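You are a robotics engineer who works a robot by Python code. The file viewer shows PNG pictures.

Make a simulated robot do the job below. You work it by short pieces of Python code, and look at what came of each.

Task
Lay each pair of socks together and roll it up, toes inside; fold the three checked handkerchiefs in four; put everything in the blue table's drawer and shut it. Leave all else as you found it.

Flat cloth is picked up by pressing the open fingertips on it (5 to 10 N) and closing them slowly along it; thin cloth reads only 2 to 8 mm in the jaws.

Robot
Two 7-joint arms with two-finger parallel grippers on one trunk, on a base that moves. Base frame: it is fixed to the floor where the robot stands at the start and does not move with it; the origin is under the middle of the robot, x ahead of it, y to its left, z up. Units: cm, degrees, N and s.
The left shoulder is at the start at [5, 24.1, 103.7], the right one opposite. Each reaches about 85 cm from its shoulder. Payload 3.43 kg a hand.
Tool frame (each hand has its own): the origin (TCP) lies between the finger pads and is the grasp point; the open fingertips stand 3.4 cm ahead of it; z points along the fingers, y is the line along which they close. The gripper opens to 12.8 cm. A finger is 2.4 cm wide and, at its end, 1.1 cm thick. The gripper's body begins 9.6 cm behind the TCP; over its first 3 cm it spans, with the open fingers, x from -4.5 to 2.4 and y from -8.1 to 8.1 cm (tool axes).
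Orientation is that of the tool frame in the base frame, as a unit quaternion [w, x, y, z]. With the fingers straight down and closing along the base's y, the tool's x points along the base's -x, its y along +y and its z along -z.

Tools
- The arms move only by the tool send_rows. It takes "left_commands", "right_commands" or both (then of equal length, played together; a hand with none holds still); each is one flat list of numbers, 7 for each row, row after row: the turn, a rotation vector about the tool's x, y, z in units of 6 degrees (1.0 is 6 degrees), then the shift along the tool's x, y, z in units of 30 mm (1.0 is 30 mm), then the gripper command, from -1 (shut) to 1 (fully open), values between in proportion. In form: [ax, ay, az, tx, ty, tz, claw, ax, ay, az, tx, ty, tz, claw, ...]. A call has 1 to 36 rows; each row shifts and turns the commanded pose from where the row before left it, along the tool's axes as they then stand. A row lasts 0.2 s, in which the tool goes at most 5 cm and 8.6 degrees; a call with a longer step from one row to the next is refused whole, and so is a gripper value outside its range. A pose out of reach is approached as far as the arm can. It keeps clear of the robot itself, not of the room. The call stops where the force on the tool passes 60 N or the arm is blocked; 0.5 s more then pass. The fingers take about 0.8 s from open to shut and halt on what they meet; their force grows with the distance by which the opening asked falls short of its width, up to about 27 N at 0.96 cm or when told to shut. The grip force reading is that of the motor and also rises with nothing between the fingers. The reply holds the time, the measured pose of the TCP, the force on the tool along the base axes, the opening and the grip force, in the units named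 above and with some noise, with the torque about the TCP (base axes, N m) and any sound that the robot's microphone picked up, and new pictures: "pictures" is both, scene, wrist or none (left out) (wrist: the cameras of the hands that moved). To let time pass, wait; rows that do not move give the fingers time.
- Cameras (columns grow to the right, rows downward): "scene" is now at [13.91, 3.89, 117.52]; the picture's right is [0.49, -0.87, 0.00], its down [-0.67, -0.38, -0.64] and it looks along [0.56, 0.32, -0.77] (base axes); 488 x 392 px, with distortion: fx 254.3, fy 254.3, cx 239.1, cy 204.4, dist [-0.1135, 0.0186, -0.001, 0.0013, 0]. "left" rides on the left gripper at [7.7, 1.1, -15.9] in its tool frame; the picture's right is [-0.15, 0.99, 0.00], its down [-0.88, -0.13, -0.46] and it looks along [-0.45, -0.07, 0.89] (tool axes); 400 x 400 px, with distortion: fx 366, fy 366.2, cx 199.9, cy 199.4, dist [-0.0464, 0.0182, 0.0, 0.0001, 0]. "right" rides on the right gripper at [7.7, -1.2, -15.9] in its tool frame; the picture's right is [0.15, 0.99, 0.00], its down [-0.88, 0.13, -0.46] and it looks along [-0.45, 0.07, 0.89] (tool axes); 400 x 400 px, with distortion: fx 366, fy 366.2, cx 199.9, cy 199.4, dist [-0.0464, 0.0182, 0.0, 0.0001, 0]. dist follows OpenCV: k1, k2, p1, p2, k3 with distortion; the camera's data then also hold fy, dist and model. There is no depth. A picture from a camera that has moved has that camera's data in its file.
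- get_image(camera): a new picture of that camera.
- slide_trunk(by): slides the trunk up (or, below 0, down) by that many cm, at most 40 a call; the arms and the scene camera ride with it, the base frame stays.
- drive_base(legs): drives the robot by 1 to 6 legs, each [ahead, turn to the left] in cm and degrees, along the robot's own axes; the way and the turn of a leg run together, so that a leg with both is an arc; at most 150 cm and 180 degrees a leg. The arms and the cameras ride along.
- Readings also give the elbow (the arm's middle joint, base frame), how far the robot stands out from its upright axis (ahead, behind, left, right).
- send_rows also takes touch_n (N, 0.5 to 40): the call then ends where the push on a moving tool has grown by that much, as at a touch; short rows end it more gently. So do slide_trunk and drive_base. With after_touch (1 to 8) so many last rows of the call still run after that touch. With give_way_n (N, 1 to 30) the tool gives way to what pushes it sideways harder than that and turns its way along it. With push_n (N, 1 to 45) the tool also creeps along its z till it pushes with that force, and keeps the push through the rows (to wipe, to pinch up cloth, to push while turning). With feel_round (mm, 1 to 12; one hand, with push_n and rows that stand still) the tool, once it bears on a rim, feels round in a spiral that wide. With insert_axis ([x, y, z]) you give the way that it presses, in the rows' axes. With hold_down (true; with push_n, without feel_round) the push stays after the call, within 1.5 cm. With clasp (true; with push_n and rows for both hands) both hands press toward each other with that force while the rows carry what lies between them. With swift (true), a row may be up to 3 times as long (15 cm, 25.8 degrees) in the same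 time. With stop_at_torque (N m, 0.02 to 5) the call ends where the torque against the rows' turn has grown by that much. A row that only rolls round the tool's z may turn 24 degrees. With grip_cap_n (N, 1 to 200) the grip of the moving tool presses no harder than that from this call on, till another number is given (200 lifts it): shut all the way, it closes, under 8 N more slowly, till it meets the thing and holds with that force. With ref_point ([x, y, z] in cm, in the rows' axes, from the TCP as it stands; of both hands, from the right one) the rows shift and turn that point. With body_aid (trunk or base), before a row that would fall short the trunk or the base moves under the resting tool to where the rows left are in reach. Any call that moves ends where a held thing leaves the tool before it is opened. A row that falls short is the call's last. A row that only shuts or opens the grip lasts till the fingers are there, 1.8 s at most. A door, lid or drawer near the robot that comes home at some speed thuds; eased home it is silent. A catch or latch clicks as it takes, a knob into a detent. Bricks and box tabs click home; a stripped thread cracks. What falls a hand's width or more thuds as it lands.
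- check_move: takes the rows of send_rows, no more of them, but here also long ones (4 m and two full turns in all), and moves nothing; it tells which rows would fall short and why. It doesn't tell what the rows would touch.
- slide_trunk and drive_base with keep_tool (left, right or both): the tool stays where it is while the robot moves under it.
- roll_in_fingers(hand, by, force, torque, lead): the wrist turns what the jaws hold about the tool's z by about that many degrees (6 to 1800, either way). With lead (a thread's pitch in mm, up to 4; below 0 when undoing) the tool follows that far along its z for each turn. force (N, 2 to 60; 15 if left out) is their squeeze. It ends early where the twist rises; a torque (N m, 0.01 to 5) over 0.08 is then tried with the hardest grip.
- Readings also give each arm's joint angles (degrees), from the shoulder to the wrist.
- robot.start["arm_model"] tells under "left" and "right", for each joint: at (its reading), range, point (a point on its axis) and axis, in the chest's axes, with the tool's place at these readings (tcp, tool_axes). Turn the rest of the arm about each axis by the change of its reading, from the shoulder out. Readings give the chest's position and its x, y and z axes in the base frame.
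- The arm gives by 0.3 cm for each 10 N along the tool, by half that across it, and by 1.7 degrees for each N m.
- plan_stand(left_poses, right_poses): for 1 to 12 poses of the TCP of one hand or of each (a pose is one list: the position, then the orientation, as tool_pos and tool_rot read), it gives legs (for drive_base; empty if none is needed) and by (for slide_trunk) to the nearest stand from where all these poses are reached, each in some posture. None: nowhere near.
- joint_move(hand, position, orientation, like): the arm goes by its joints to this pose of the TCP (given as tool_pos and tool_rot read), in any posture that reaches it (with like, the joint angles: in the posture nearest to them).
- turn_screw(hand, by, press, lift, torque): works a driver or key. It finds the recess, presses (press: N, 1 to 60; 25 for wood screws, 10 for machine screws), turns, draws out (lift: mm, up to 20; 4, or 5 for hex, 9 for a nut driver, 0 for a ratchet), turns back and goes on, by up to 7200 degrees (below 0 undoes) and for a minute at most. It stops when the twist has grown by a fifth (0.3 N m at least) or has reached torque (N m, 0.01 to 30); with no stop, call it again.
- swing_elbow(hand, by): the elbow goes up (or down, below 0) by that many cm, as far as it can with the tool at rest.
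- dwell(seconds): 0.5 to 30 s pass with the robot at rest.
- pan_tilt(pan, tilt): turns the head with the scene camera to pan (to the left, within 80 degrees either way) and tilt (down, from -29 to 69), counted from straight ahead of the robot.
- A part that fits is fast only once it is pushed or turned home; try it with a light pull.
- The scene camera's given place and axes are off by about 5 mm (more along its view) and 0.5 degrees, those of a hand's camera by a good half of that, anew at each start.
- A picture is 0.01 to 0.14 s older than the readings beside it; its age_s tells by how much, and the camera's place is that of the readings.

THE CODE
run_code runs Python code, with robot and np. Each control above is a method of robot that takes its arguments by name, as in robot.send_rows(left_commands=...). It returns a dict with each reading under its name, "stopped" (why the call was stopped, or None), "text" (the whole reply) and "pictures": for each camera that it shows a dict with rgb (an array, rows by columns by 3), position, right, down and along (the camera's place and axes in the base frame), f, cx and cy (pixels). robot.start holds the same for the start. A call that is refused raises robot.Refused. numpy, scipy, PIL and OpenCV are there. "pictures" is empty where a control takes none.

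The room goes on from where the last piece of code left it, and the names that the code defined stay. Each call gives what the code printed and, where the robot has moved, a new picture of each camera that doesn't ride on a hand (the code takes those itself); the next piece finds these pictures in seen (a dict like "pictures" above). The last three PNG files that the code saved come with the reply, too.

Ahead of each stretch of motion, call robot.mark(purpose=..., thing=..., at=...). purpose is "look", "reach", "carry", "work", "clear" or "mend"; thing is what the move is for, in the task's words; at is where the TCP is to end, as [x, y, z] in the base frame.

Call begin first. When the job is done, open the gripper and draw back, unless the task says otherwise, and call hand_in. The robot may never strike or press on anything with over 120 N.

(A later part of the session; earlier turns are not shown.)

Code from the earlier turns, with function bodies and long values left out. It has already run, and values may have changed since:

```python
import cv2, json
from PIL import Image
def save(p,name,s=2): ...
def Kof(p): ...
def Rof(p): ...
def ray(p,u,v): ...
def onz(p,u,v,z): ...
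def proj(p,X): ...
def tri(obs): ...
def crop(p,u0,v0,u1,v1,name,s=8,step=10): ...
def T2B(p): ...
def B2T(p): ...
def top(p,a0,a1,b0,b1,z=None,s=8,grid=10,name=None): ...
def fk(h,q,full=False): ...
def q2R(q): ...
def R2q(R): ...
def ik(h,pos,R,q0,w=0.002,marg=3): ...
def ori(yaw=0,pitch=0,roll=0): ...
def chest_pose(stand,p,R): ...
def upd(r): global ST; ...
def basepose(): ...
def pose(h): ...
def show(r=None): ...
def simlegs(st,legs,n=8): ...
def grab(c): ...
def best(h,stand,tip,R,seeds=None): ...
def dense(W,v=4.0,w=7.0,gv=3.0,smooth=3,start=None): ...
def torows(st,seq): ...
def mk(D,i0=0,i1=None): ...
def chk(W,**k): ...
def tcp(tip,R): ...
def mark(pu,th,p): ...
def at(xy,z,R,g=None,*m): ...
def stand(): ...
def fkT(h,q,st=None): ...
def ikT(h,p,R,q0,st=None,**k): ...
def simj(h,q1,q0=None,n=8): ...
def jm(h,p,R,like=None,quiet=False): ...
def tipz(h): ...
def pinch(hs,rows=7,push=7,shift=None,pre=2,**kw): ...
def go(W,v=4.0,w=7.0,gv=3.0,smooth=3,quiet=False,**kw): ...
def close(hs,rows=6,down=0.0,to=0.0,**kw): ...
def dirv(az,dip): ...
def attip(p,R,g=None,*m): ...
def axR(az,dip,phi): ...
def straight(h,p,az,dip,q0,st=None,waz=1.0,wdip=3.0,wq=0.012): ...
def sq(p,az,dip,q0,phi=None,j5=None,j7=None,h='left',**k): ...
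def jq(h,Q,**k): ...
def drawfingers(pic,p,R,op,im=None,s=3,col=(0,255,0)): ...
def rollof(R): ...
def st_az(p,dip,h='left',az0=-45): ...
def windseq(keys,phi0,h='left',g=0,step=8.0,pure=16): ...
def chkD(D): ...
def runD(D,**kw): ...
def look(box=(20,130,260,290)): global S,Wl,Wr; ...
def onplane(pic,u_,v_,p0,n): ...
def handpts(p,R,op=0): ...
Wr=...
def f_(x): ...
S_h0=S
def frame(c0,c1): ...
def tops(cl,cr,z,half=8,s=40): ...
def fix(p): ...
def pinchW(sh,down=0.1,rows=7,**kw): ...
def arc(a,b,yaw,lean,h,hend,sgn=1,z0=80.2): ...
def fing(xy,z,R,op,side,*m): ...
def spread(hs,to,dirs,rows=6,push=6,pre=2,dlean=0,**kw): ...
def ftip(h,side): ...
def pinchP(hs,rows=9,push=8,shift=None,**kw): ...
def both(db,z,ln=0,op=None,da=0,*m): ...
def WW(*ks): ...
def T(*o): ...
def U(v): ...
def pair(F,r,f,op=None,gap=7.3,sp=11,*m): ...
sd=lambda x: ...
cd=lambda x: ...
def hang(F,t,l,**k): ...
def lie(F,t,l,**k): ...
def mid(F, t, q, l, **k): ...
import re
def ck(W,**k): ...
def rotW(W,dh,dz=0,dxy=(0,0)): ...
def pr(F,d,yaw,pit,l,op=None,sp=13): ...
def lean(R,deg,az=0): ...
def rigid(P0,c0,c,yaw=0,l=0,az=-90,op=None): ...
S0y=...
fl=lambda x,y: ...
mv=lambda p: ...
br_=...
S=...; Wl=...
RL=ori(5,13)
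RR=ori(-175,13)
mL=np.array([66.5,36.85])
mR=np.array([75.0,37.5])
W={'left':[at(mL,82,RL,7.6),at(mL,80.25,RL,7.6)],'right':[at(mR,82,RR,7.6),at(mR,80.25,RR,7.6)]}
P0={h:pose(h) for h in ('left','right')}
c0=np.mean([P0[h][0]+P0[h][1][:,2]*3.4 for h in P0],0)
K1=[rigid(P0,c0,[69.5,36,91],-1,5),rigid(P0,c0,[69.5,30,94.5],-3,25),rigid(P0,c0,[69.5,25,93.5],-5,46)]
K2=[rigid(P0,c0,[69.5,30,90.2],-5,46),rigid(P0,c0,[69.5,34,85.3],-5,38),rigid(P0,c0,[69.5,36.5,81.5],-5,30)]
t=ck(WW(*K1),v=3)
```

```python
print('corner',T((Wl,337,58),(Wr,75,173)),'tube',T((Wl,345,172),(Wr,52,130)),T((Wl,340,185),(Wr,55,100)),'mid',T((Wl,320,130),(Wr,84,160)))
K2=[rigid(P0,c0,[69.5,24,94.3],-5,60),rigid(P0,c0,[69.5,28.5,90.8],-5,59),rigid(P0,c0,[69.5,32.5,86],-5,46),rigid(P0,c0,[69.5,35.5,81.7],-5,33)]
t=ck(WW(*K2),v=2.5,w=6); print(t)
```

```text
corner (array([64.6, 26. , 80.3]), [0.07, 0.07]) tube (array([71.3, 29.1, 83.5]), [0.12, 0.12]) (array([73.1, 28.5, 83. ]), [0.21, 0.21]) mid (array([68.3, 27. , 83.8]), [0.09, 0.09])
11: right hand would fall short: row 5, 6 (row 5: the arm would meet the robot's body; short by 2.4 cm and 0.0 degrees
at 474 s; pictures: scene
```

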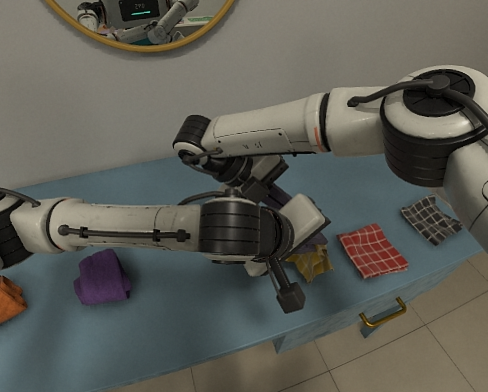

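```python
for db,l in [(-3,58),(-4,56),(-3,54)]:
    K2=[rigid(P0,c0,[69.5,24.5+db,94.3],-5,l),rigid(P0,c0,[69.5,29+db,90.8],-5,l-2),rigid(P0,c0,[69.5,33+db,86],-5,44),rigid(P0,c0,[69.5,36.5+db,81.7],-5,33)]
    t=ck(WW(*K2),v=2.5,w=6); print(db,l,t)
    if 'every' in t: break
if 'every' in t:
    mark('work','yellow handkerchief',K2[-1][0][0])
    r=go(WW(*K2),v=2.5,w=6)
    look(None)
    crop(br_(S,1.3),220,180,400,330,'c.png',s=7,step=10)
```

```text
-3 58 11: every row is in reach
t 476.6 stopped None base [ 28.63  53.86 -18.  ] zc 118.7
  left [65.54 35.33 84.49] z [ 0.23 -0.53 -0.82] y [ 0.    0.84 -0.54] open 1.04 gf 25.9 F [-0.41  1.44  0.6 ] q [66.5, 22.6, -96.1, 114.8, 35.9, -62.6, 124.2]
  right [73.43 35.35 84.59] z [-0.22 -0.53 -0.82] y [-0.   -0.84  0.54] open 0.26 gf 26.6 F [1.92 1.09 1.1 ] q [85.1, -16.7, -119.0, 46.8, -87.5, 99.1, 49.2]
  > left joints allow a turn about the tool's z of: [360.0, -100.0]
  > right joints allow a turn about the tool's z of: [120.0, -220.0]
at 477 s; pictures: scene, w.png, c.png
```

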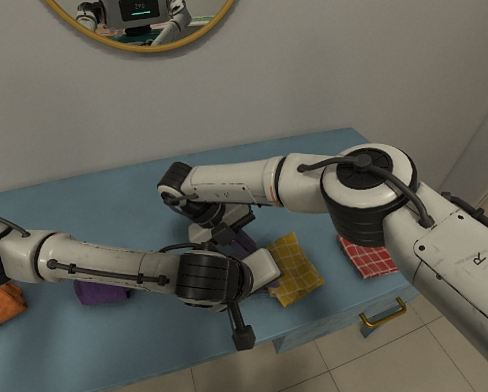

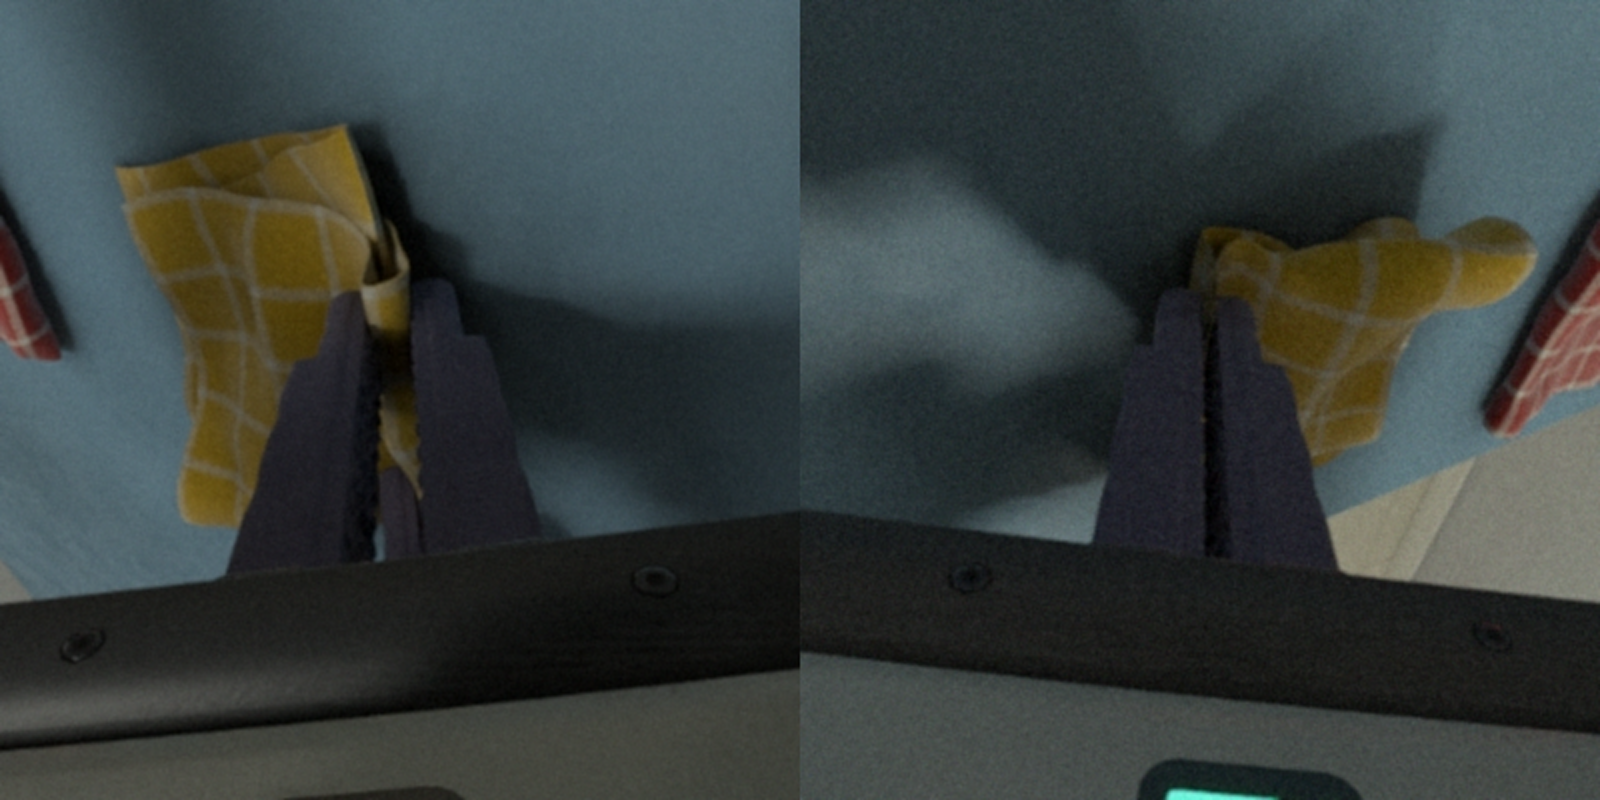

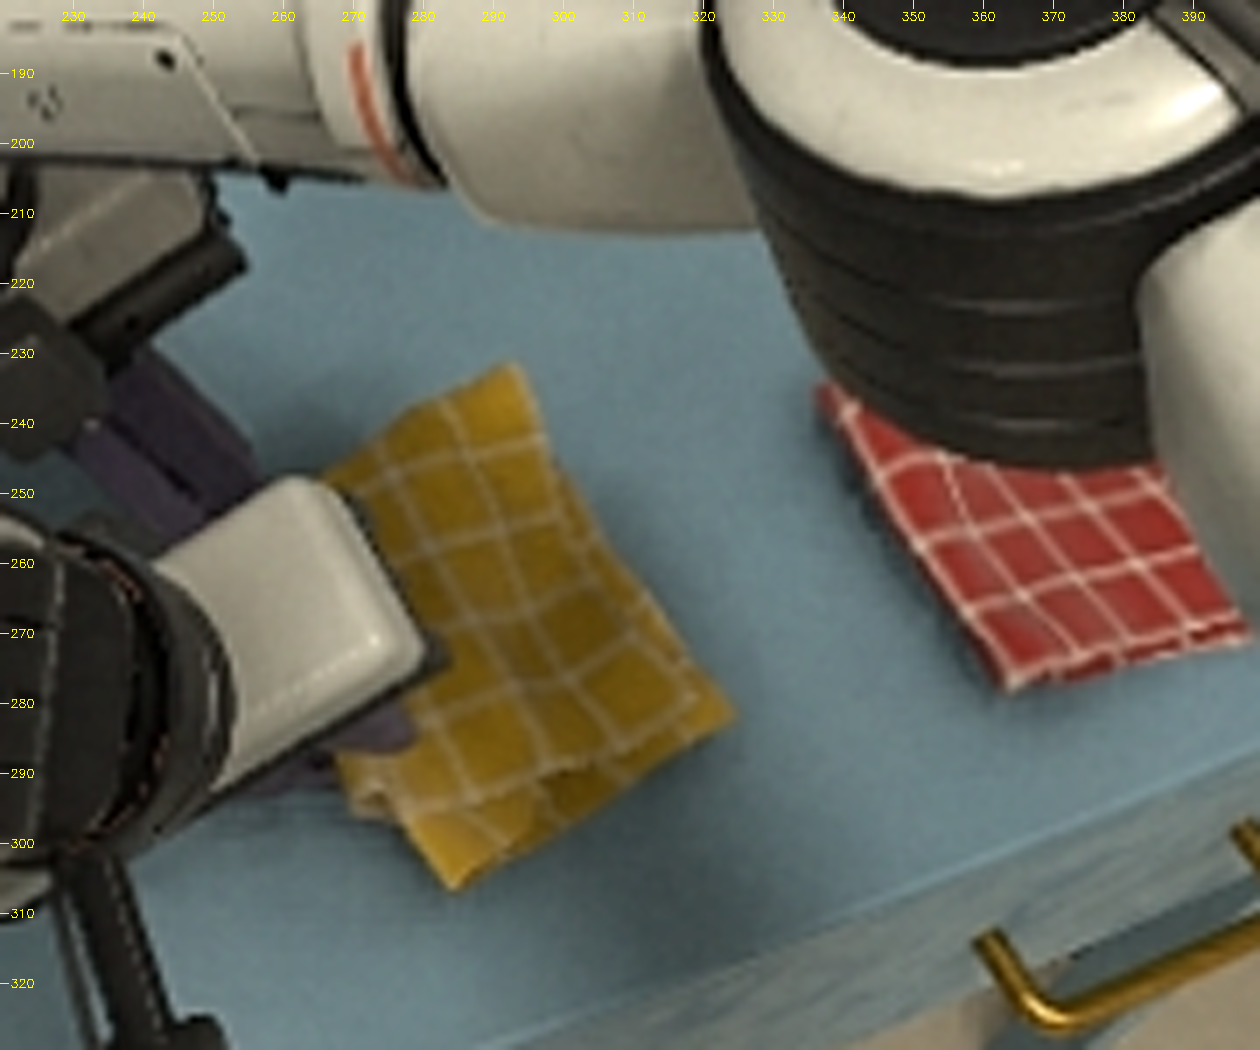

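```python
K3=[rigid(P0,c0,[69.5,34.3,81.5],-5,32),rigid(P0,c0,[69.5,34.6,81.9],-5,31,op=2.6),rigid(P0,c0,[69.5,39.3,83.2],-5,14,op=3.0)]
W=WW(*K3)
W['left']+=[at([65,44],88,ori(0,13),4),at([66,52],93,ori(-15,13),5)]
W['right']+=[at([74,38],88.5,ori(-175,8),4),at([72,24],94,ori(-165,0),5)]
t=ck(W,v=3,w=7,gv=1.0); print(t)
if 'every' in t:
    mark('clear','yellow handkerchief',W['left'][-1][0])
    r=go(W,v=3,w=7,gv=1.0)
    look(None)
    top(fix(S),52,92,5,55,z=81,s=22,grid=5,name='t.png')
    crop(br_(S,1.3),230,210,360,330,'c.png',s=9,step=10)
```

```text
15: every row is in reach
t 480.5 stopped None base [ 28.63  53.86 -18.  ] zc 118.63
  left [66.19 51.96 96.56] z [ 0.22 -0.06 -0.97] y [ 0.26  0.97 -0.  ] open 5.08 gf 0.0 F [-0.25  0.74 -0.1 ] q [90.0, 34.3, -88.0, 130.4, 78.3, -93.2, 98.8]
  right [72.   23.95 97.39] z [ 0.  0. -1.] y [ 0.26 -0.97 -0.  ] open 4.84 gf 0.0 F [ 0.01  3.1  -0.3 ] q [100.1, 31.9, -100.0, 89.7, -81.3, 85.3, 23.9]
  > left joints allow a turn about the tool's z of: [270.0, -80.0]
  > right joints allow a turn about the tool's z of: [150.0, -190.0]
at 481 s; pictures: scene, w.png, t.png, c.png
```

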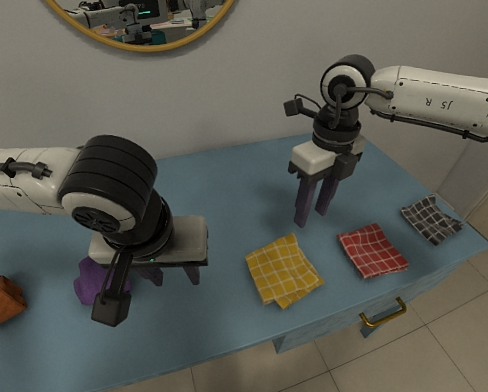

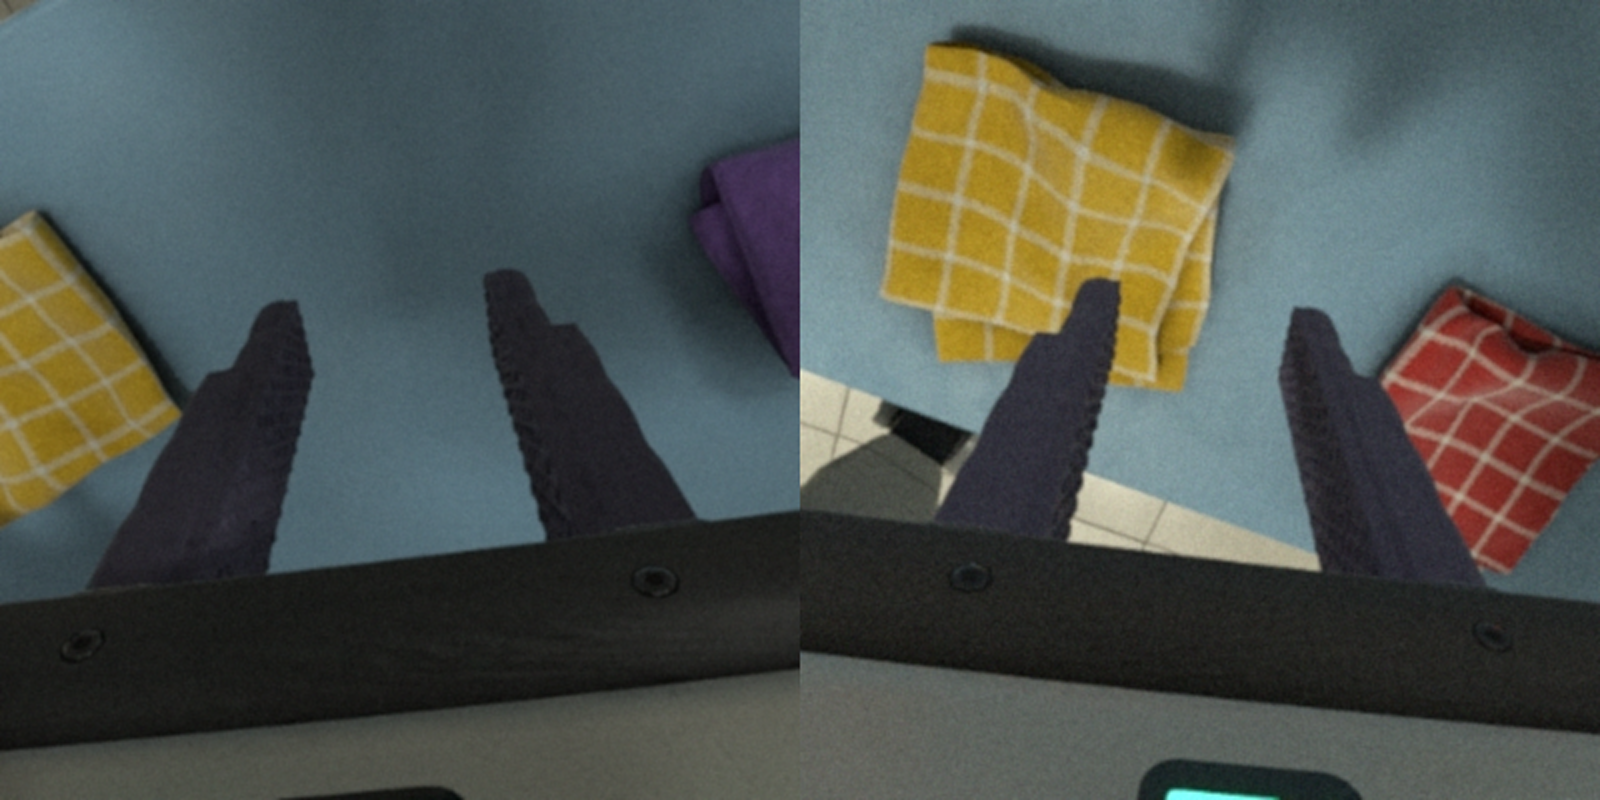

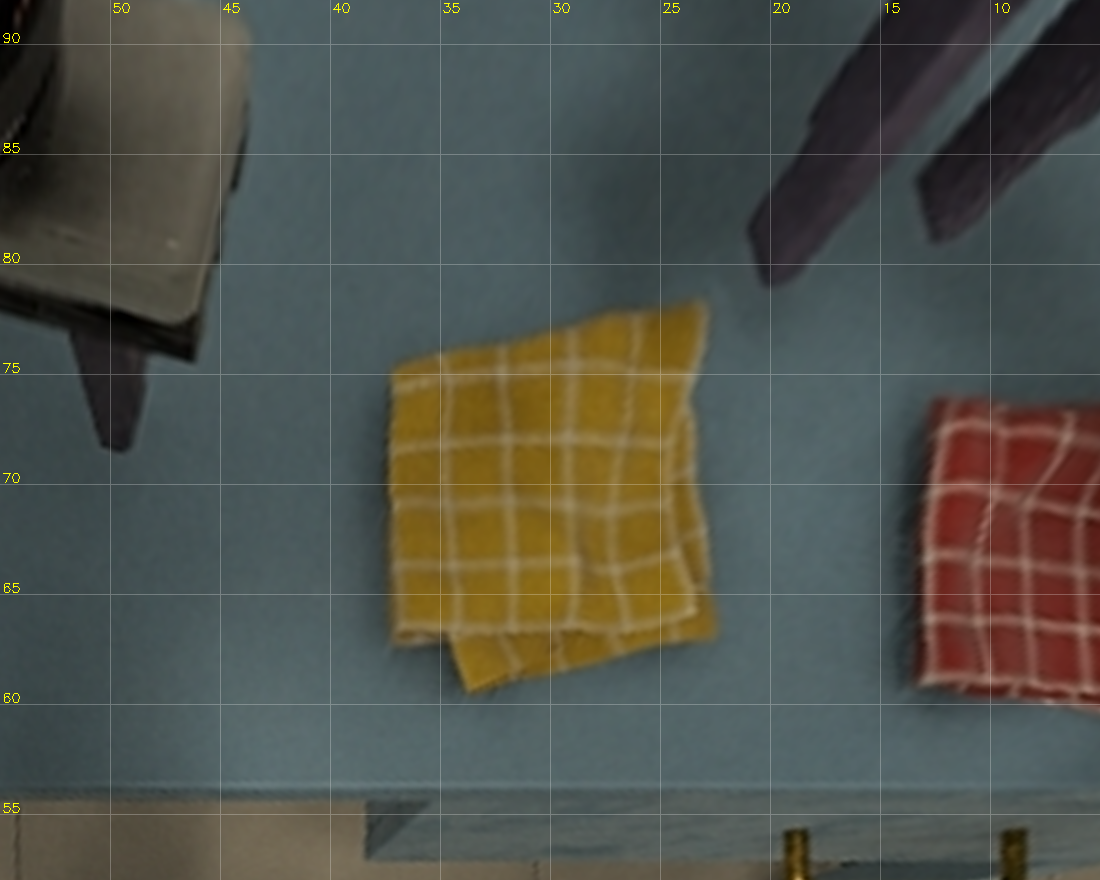

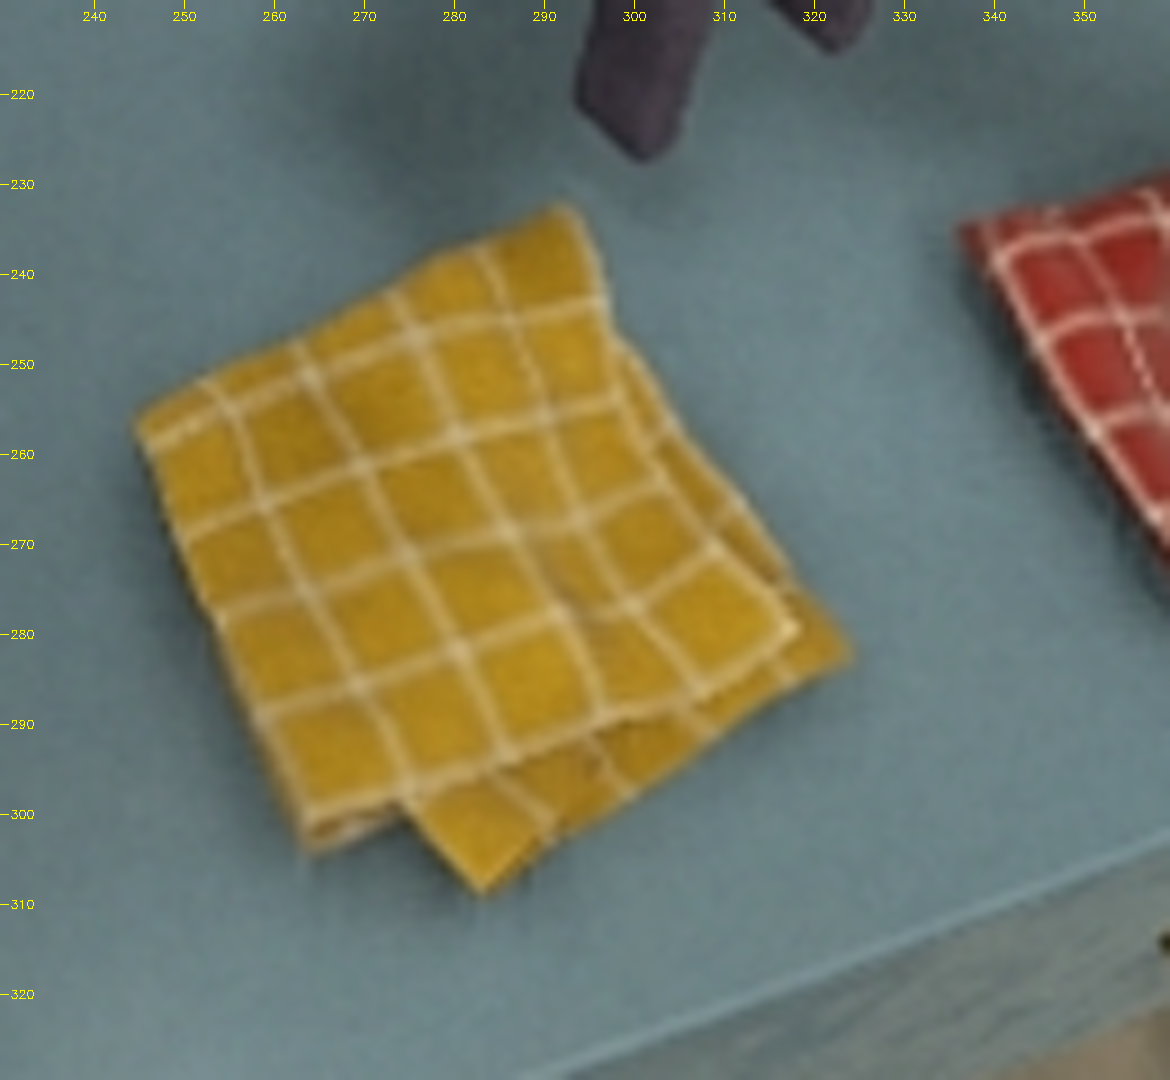

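```python
Sf=fix(S); S_y=S
print('yellow tube end',T((Sf,292,232),(Wr,216,74)),'closed corner',T((Sf,245,257),(Wr,65,23)),'near fold',T((Sf,264,300),(Wr,41,148)),'top corner',T((Sf,318,279),(Wr,176,191)))
crop(br_(S,1.5),260,280,430,370,'c.png',s=8,step=10)
crop(br_(S0y,1.5),120,310,330,392,'l.png',s=7,step=10)
bp=basepose()
def RB(x,y,z): return np.array([bp[0]+x*cd(bp[2])-y*sd(bp[2]),bp[1]+x*sd(bp[2])+y*cd(bp[2]),z])
def rawchk(h,poses):
    t=robot.check_move(**{h+'_commands':[float(x) for r_ in torows(pose(h),[(p,R,5) for p,R in poses]) for x in r_]})['text']
    return re.sub(r'; (another|no clear|the last pose|it does|with body_aid).*','',t)
for az in [0,-30,-60,-90,-120]:
    R=ori(bp[2]+az-180,0)
    a1=max(az,-90); st=[(RB(38*cd(a1/2-20),38*sd(a1/2-20),85),R),(RB(36*cd(az),36*sd(az),70),R),(RB(34*cd(az),34*sd(az),57),R)]
    print(az,rawchk('right',st+[(RB(r*cd(az),r*sd(az),57),R) for r in range(32,0,-2)]))
```

```text
yellow tube end (array([75.9, 24.5, 84.5]), [0.25, 0.25]) closed corner (array([74.5, 36.9, 81.4]), [0.31, 0.31]) near fold (array([63.3, 36.5, 81.2]), [0.35, 0.35]) top corner (array([64.1, 23.3, 81.2]), [0.22, 0.22])
0 right hand would fall short: row 12, 13, 14, 15, 16, 17, 18, 19 (row 12: the arm would meet the robot's body; short by 0.5 cm and 0.0 degrees
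-30 right hand would fall short: row 10, 11, 12, 13, 14, 15, 16, 17, 18, 19 (row 10: the arm would meet the robot's body; short by 1.1 cm and 0.0 degrees
-60 right hand would fall short: row 1, 7, 8, 9, 10, 11, 12, 13, 14, 15, 16, 17, 18, 19 (row 1: joint 4 at its end (1 is at the shoulder); short by 1.1 cm and 3.0 degrees
-90 right hand would fall short: row 1, 2, 3, 4, 5, 6, 7, 8, 9, 10, 11, 12, 13, 14, 15, 16, 17, 18, 19 (row 1: joint 4 at its end (1 is at the shoulder); short by 12.8 cm and 38.0 degrees
-120 right hand would fall short: row 1, 2, 3, 4, 5, 6, 7, 8, 9, 10, 11, 12, 13, 14, 15, 16, 17, 18, 19 (row 1: joint 4 at its end (1 is at the shoulder); short by 12.8 cm and 47.0 degrees
at 481 s; pictures: scene, c.png, l.png
```

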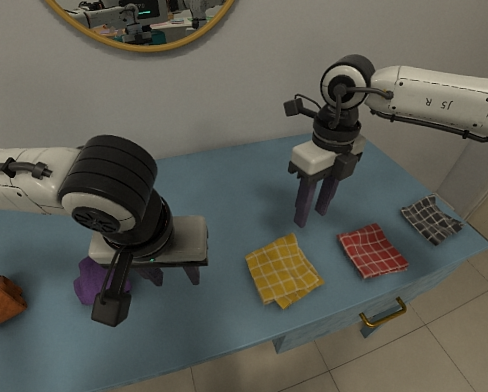

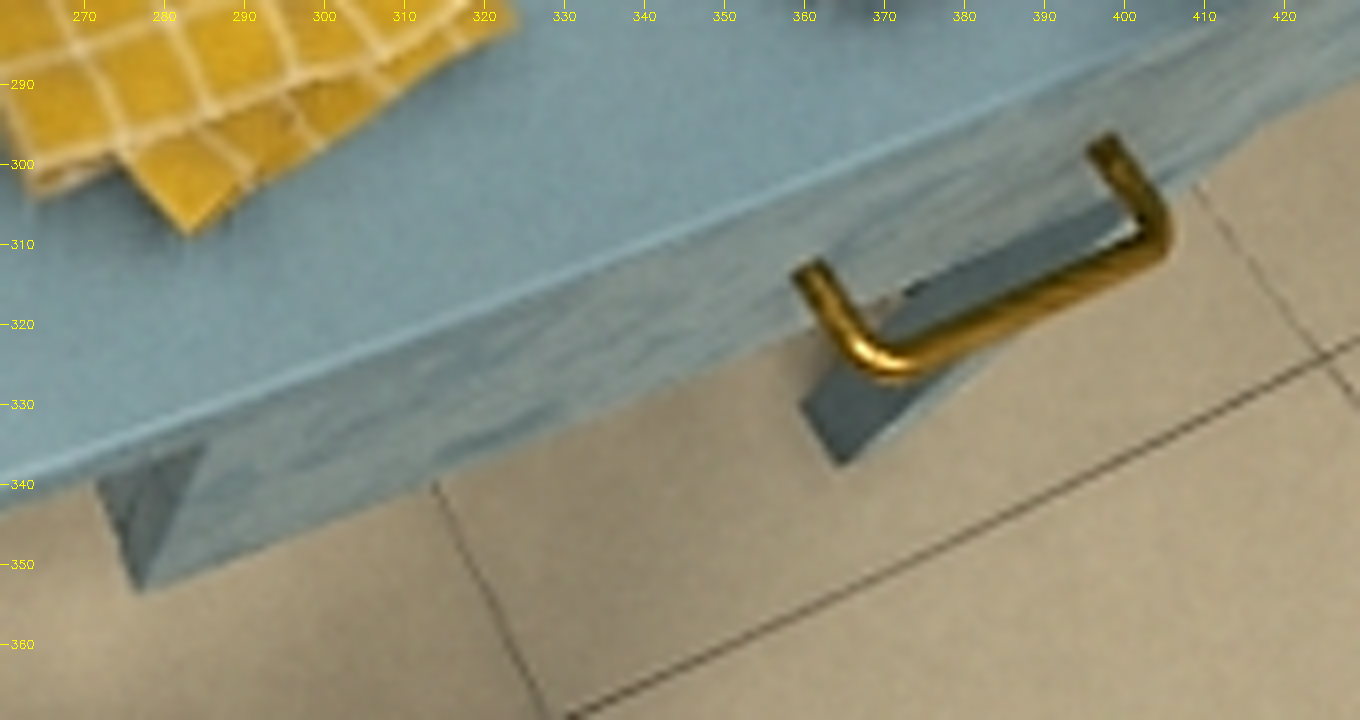

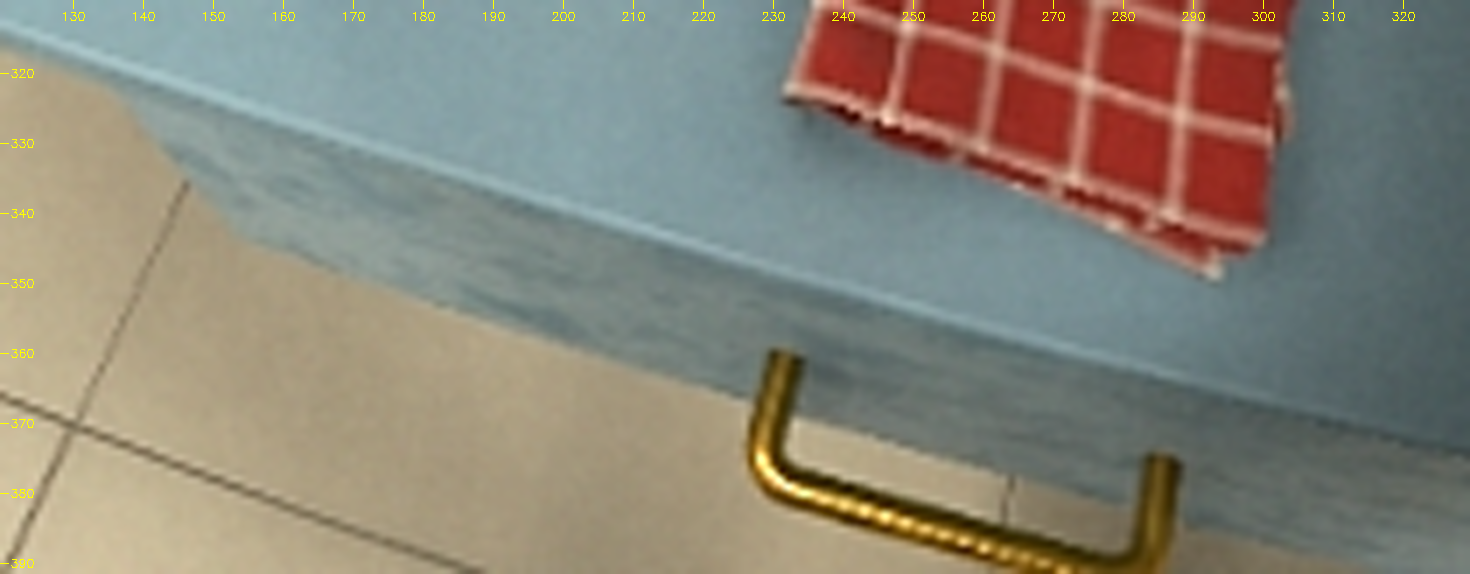

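```python
A=fix(S_y); B=fix(S0y)
print('post L',T((A,360.5,313),(B,231.5,360)),'post R',T((A,397.5,297),(B,285.5,375)))
print('bend L',T((A,369,325),(B,229.5,377)),'bend R',T((A,404.5,310),(B,284,390.5)))
print('front BL',T((A,277,353.5),(B,153,343.5)))
for nm,pic,uv in [('topL',A,(285,335)),('topL',B,(137,324)),('BL',A,(277,353.5)),('BL',B,(153,343.5))]:
    o,d=ray(pic,*uv); o=B2T(o); d=B2T(d); print(nm,[np.round(o+d*(a-o[0])/d[0],1) for a in (57,58)])
save(br_(S_y,1.4)['rgb'][200:392,260:488],'c.png',6)
save(br_(S_h0,1.4)['rgb'][280:392,0:400],'l.png',4)
```

```text
post L (array([56.3, 12.4, 69.9]), [0.14, 0.14]) post R (array([56.3,  0.2, 69.9]), [0.16, 0.16])
bend L (array([53. , 11.9, 69.4]), [0.18, 0.18]) bend R (array([53.2, -0.1, 68.7]), [0.11, 0.11])
front BL (array([56.2, 34.3, 60.9]), [0.25, 0.25])
topL [array([57. , 33.9, 74.6]), array([58. , 32.8, 70.3])]
topL [array([57. , 35.9, 72. ]), array([58. , 38. , 67.3])]
BL [array([57. , 33.7, 58. ]), array([58. , 32.6, 52.4])]
BL [array([57. , 36.6, 54.9]), array([58. , 38.8, 48.9])]
at 481 s; pictures: c.png, l.png
```

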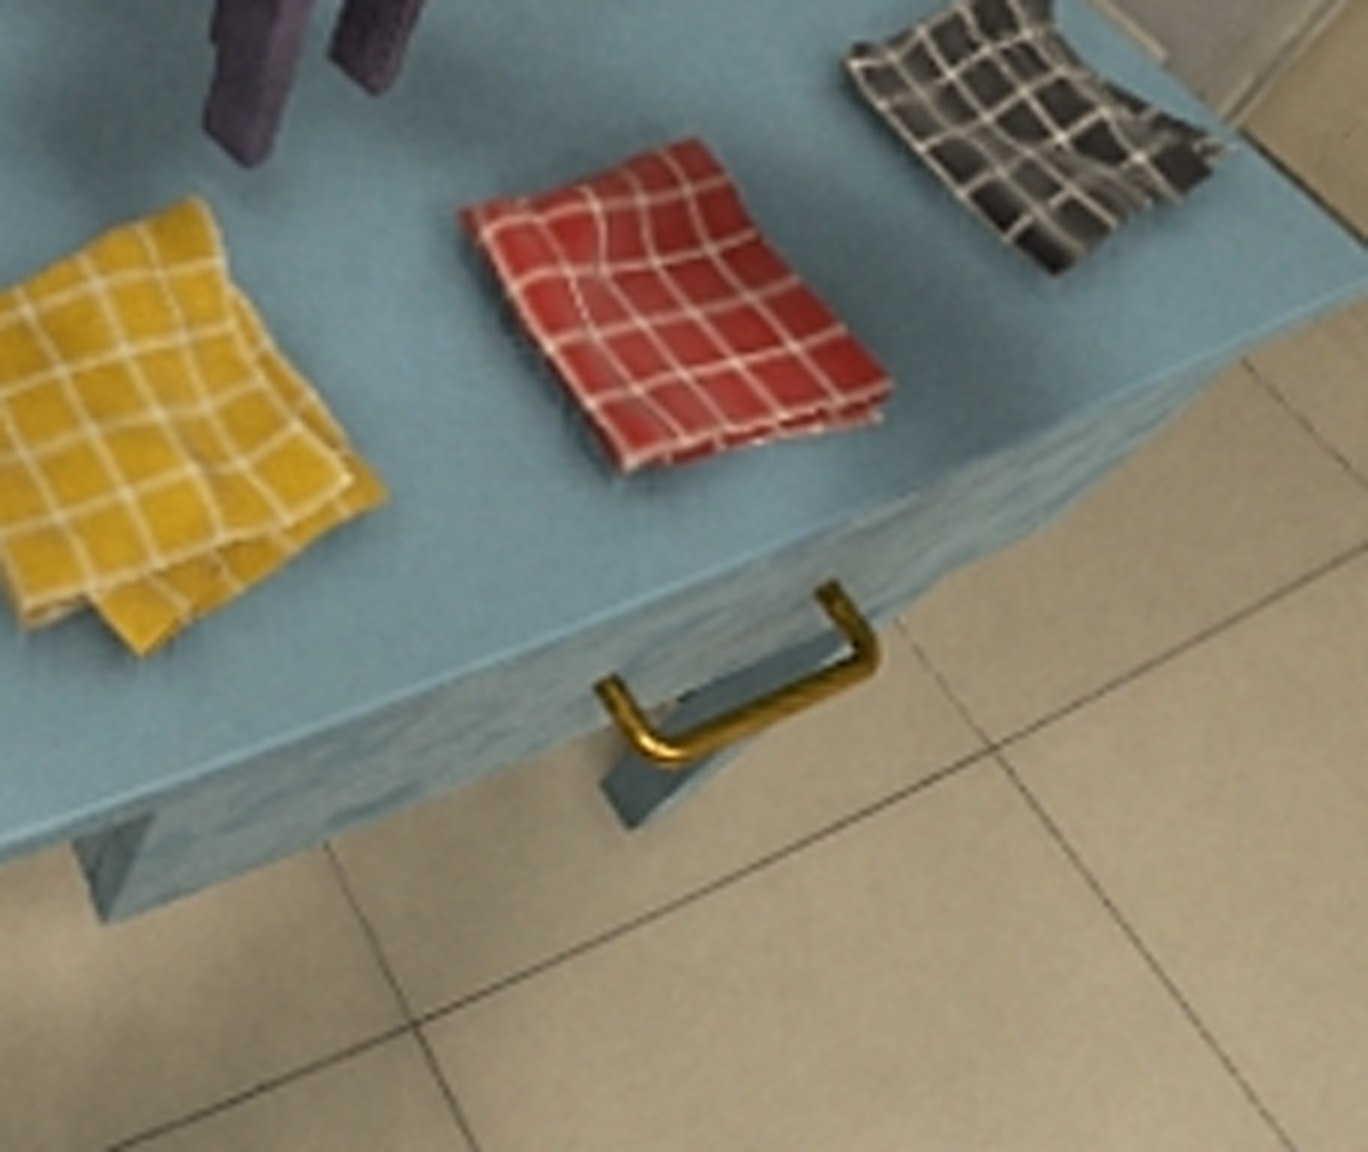

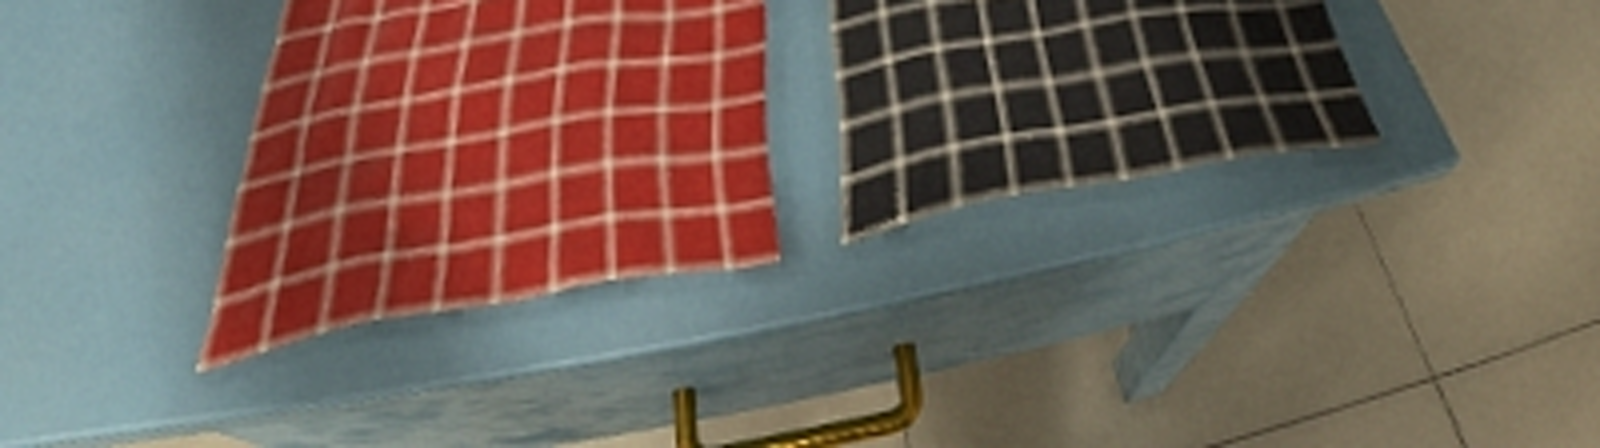

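```python
for az in [-20,-45,-70,-90,-110]:
  for z in [76,64]:
    R=axR(bp[2]+az+180,20,0); R0=ori(bp[2]-180,0)
    st=[(RB(45,-30,92),R0),(RB(40*cd(az/2-20),40*sd(az/2-20),80),axR(bp[2]+az/2+140,55,0)),(RB(30*cd(az),30*sd(az),z),R)]
    t=rawchk('right',st+[(RB(r*cd(az),r*sd(az),z),R) for r in range(28,0,-2)])
    m=re.search(r'row (\d+): (.*?); short by ([\d.]+)',t)
    print(az,z,t[:60], (m.group(2),'tip radius',30-2*(int(m.group(1))-3)+float(m.group(3))-3.2) if m else '')
```

```text
-20 76 right hand would fall short: row 10, 11, 12, 13, 14, 15, 16, ("the arm would meet the robot's body", 'tip radius', 13.400000000000002)
-20 64 right hand would fall short: row 3, 4, 5, 8, 9, 10, 11, 12,  ('the arm is stretched', 'tip radius', 29.400000000000002)
-45 76 right hand would fall short: row 7, 8, 9, 10, 11, 12, 13, 14 ("the arm would meet the robot's body", 'tip radius', 19.5)
-45 64 right hand would fall short: row 4, 5, 6, 7, 8, 9, 10, 11, 1 ("the arm would meet the robot's body", 'tip radius', 25.2)
-70 76 right hand would fall short: row 7, 8, 9, 10, 11, 12, 13, 14 ("the arm would meet the robot's body", 'tip radius', 20.5)
-70 64 right hand would fall short: row 5, 6, 7, 8, 9, 10, 11, 12,  ("the arm would meet the robot's body", 'tip radius', 24.400000000000002)
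-90 76 right hand would fall short: row 3, 4, 5, 6, 7, 8, 9, 10, 11 ('joint 3, 7 at its end (1 is at the shoulder)', 'tip radius', 31.7)
-90 64 right hand would fall short: row 6, 7, 8, 9, 10, 11, 12, 13, ("the arm would meet the robot's body", 'tip radius', 21.7)
-110 76 right hand would fall short: row 3, 4, 5, 6, 7, 8, 9, 10, 11 ('joint 2, 3 at its end (1 is at the shoulder)', 'tip radius', 38.3)
-110 64 right hand would fall short: row 3, 4, 5, 6, 7, 8, 9, 10, 11 ('joint 2, 3 at its end (1 is at the shoulder)', 'tip radius', 45.3)
at 481 s; pictures: scene
```

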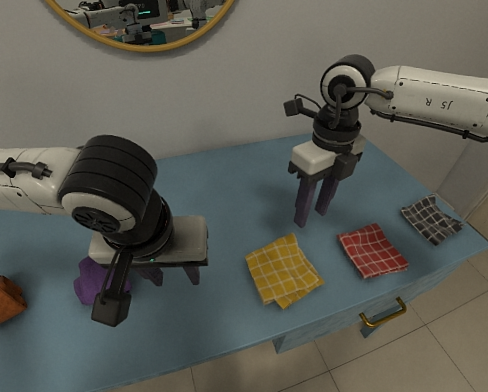

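```python
legs=[[-9,0],[0,46],[10.6,0],[0,-36]]
print(simlegs(basepose(),legs)[7::8])
mark('reach','drawer',[52.3,6.2,69.5])
r=upd(robot.drive_base(legs=legs)); show(r)
r=upd(robot.pan_tilt(pan=-50,tilt=50))
look(None)
save(br_(S,1.2)['rgb'],'s.png',3)
```

```text
[[ 20.07  56.64 -18.  ]
 [ 20.07  56.64  28.  ]
 [ 29.43  61.61  28.  ]
 [ 29.43  61.61  -8.  ]]
t 486.5 stopped None base [29.34 61.2  -7.9 ] zc 118.63
  left [66.61 66.17 96.51] z [ 0.23 -0.02 -0.97] y [ 0.08  1.   -0.  ] open 5.08 gf 0.0 F [-0.44  0.81  0.1 ] q [89.9, 34.2, -88.0, 130.3, 78.1, -93.2, 98.8]
  right [77.24 39.66 97.34] z [-0.  0. -1.] y [ 0.42 -0.91 -0.  ] open 4.84 gf 0.0 F [ 0.43 -0.27  1.3 ] q [100.0, 31.9, -100.0, 89.8, -81.5, 85.3, 24.0]
at 488 s; pictures: scene, w.png, s.png
```

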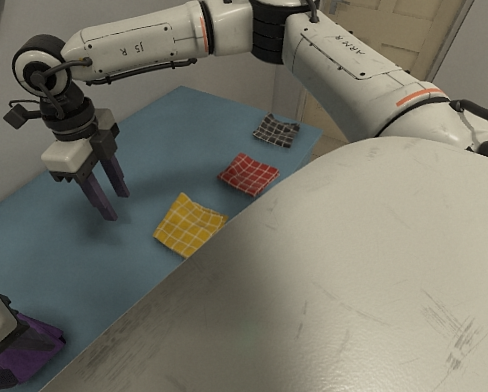

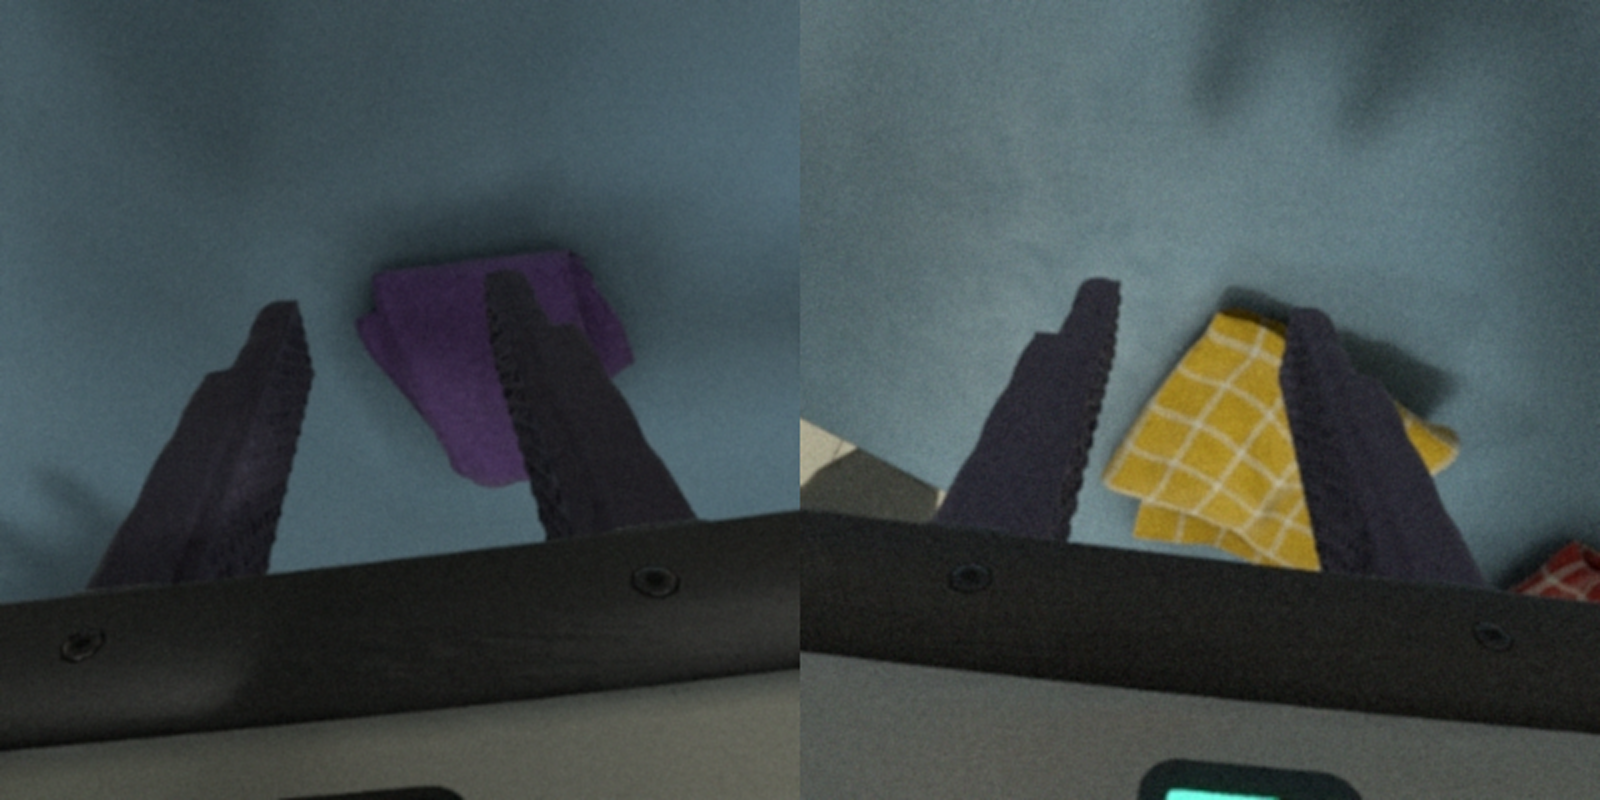

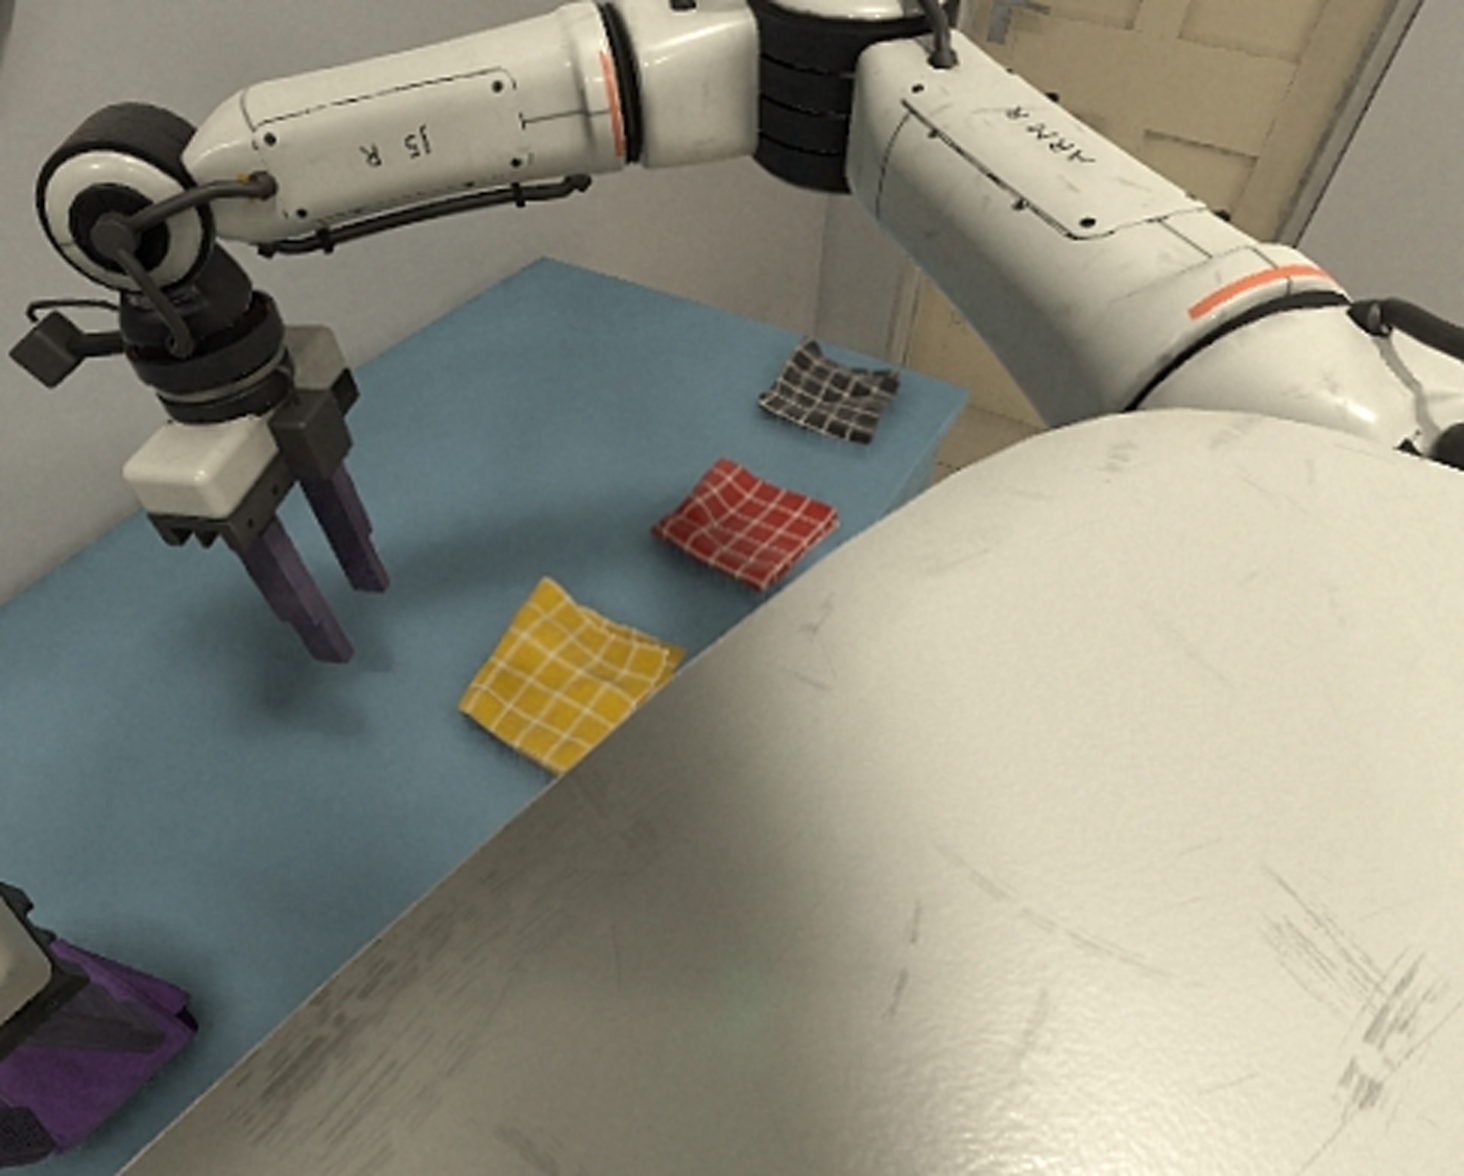

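```python
hb=np.array([52.3,6.2,69.5])
for yw in [-90,-270]:
    Rh=lean(ori(yw,0 if yw==-90 else -8),28,0)
    tip=hb+Rh[:,2]*2
    Rm=ori((-155+yw)/2,0)
    W={'right':[at([60,16],92,Rm,4),attip(tip-Rh[:,2]*14,Rh,3),attip(tip,Rh,3),attip(tip+[-32,0,0],Rh,3)]}
    print(yw,ck(W,v=4,w=8))
    for pt in [20,28,35]:
        Rk=ori(yw,pt if yw==-90 else -pt)
        print('   black',pt,ck({'right':[at([62,10],92,Rm,4),at([69.5,-17],86,Rk,7),at([69.5,-17],80.2,Rk,7)]},v=4,w=8))
```

```text
-90 27: every row is in reach
   black 20 19: every row is in reach
   black 28 19: every row is in reach
   black 35 19: every row is in reach
-270 30: right hand would fall short: row 21, 22, 26 (row 21: joint 3, 5 at its end (1 is at the shoulder); short by 1.2 cm and 0.0 degrees
   black 20 20: every row is in reach
   black 28 20: every row is in reach
   black 35 21: every row is in reach
at 488 s; pictures: scene
```

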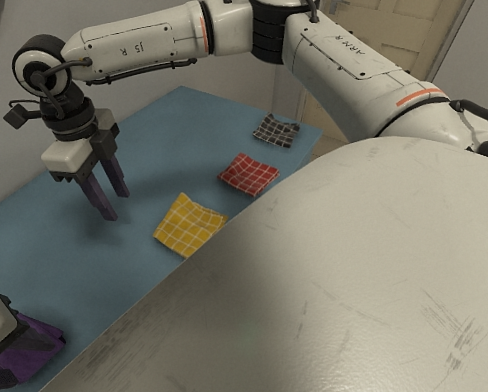

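```python
Rh=lean(ori(-90,0),28,0); tip=hb+Rh[:,2]*2
W={'right':[at([58,16],91,lean(ori(-118,0),12,0),4),attip(tip-Rh[:,2]*16+[1,1,0],lean(ori(-95,0),25,0),3.2),attip(tip-Rh[:,2]*7,Rh,3.2)]}
t=ck(W,v=4,w=8); print(t)
if 'every' in t:
    mark('reach','drawer',attip(tip,Rh)[0])
    r=go(W,v=4,w=8)
    Wr=grab('right')
    im=drawfingers(br_(Wr,1.3)|{k:v for k,v in Wr.items() if k!='rgb'},*attip(tip,Rh)[:2],3.2)
    for p in [[52.3,11.5,69.5],[52.3,6.2,69.5],[52.3,1,69.5],[56.3,12.4,69.9],[56.3,0.2,69.9]]:
        q=((proj(Wr,T2B(np.array([p])))[0]+.5)*3).astype(int); cv2.circle(im,tuple(int(x) for x in q),5,(255,0,0),2)
    Image.fromarray(im).save('r.png')
```

```text
17: every row is in reach
t 491.9 stopped None base [29.34 61.2  -8.  ] zc 118.64
  left [66.61 66.17 96.5 ] z [ 0.22 -0.02 -0.97] y [ 0.08  1.   -0.01] open 5.08 gf 0.2 F [-0.09  1.43 -0.5 ] q [89.9, 34.2, -88.1, 130.3, 78.1, -93.2, 98.8]
  right [48.3   6.21 76.89] z [ 0.46 -0.   -0.89] y [ 0.89 -0.    0.46] open 3.33 gf 0.0 F [-0.02  1.62  2.7 ] q [103.9, 124.3, -138.0, 112.3, -105.3, 33.4, -106.0]
  > right joints allow a turn about the tool's z of: [290.0, -140.0]
at 492 s; pictures: scene, r.png
```

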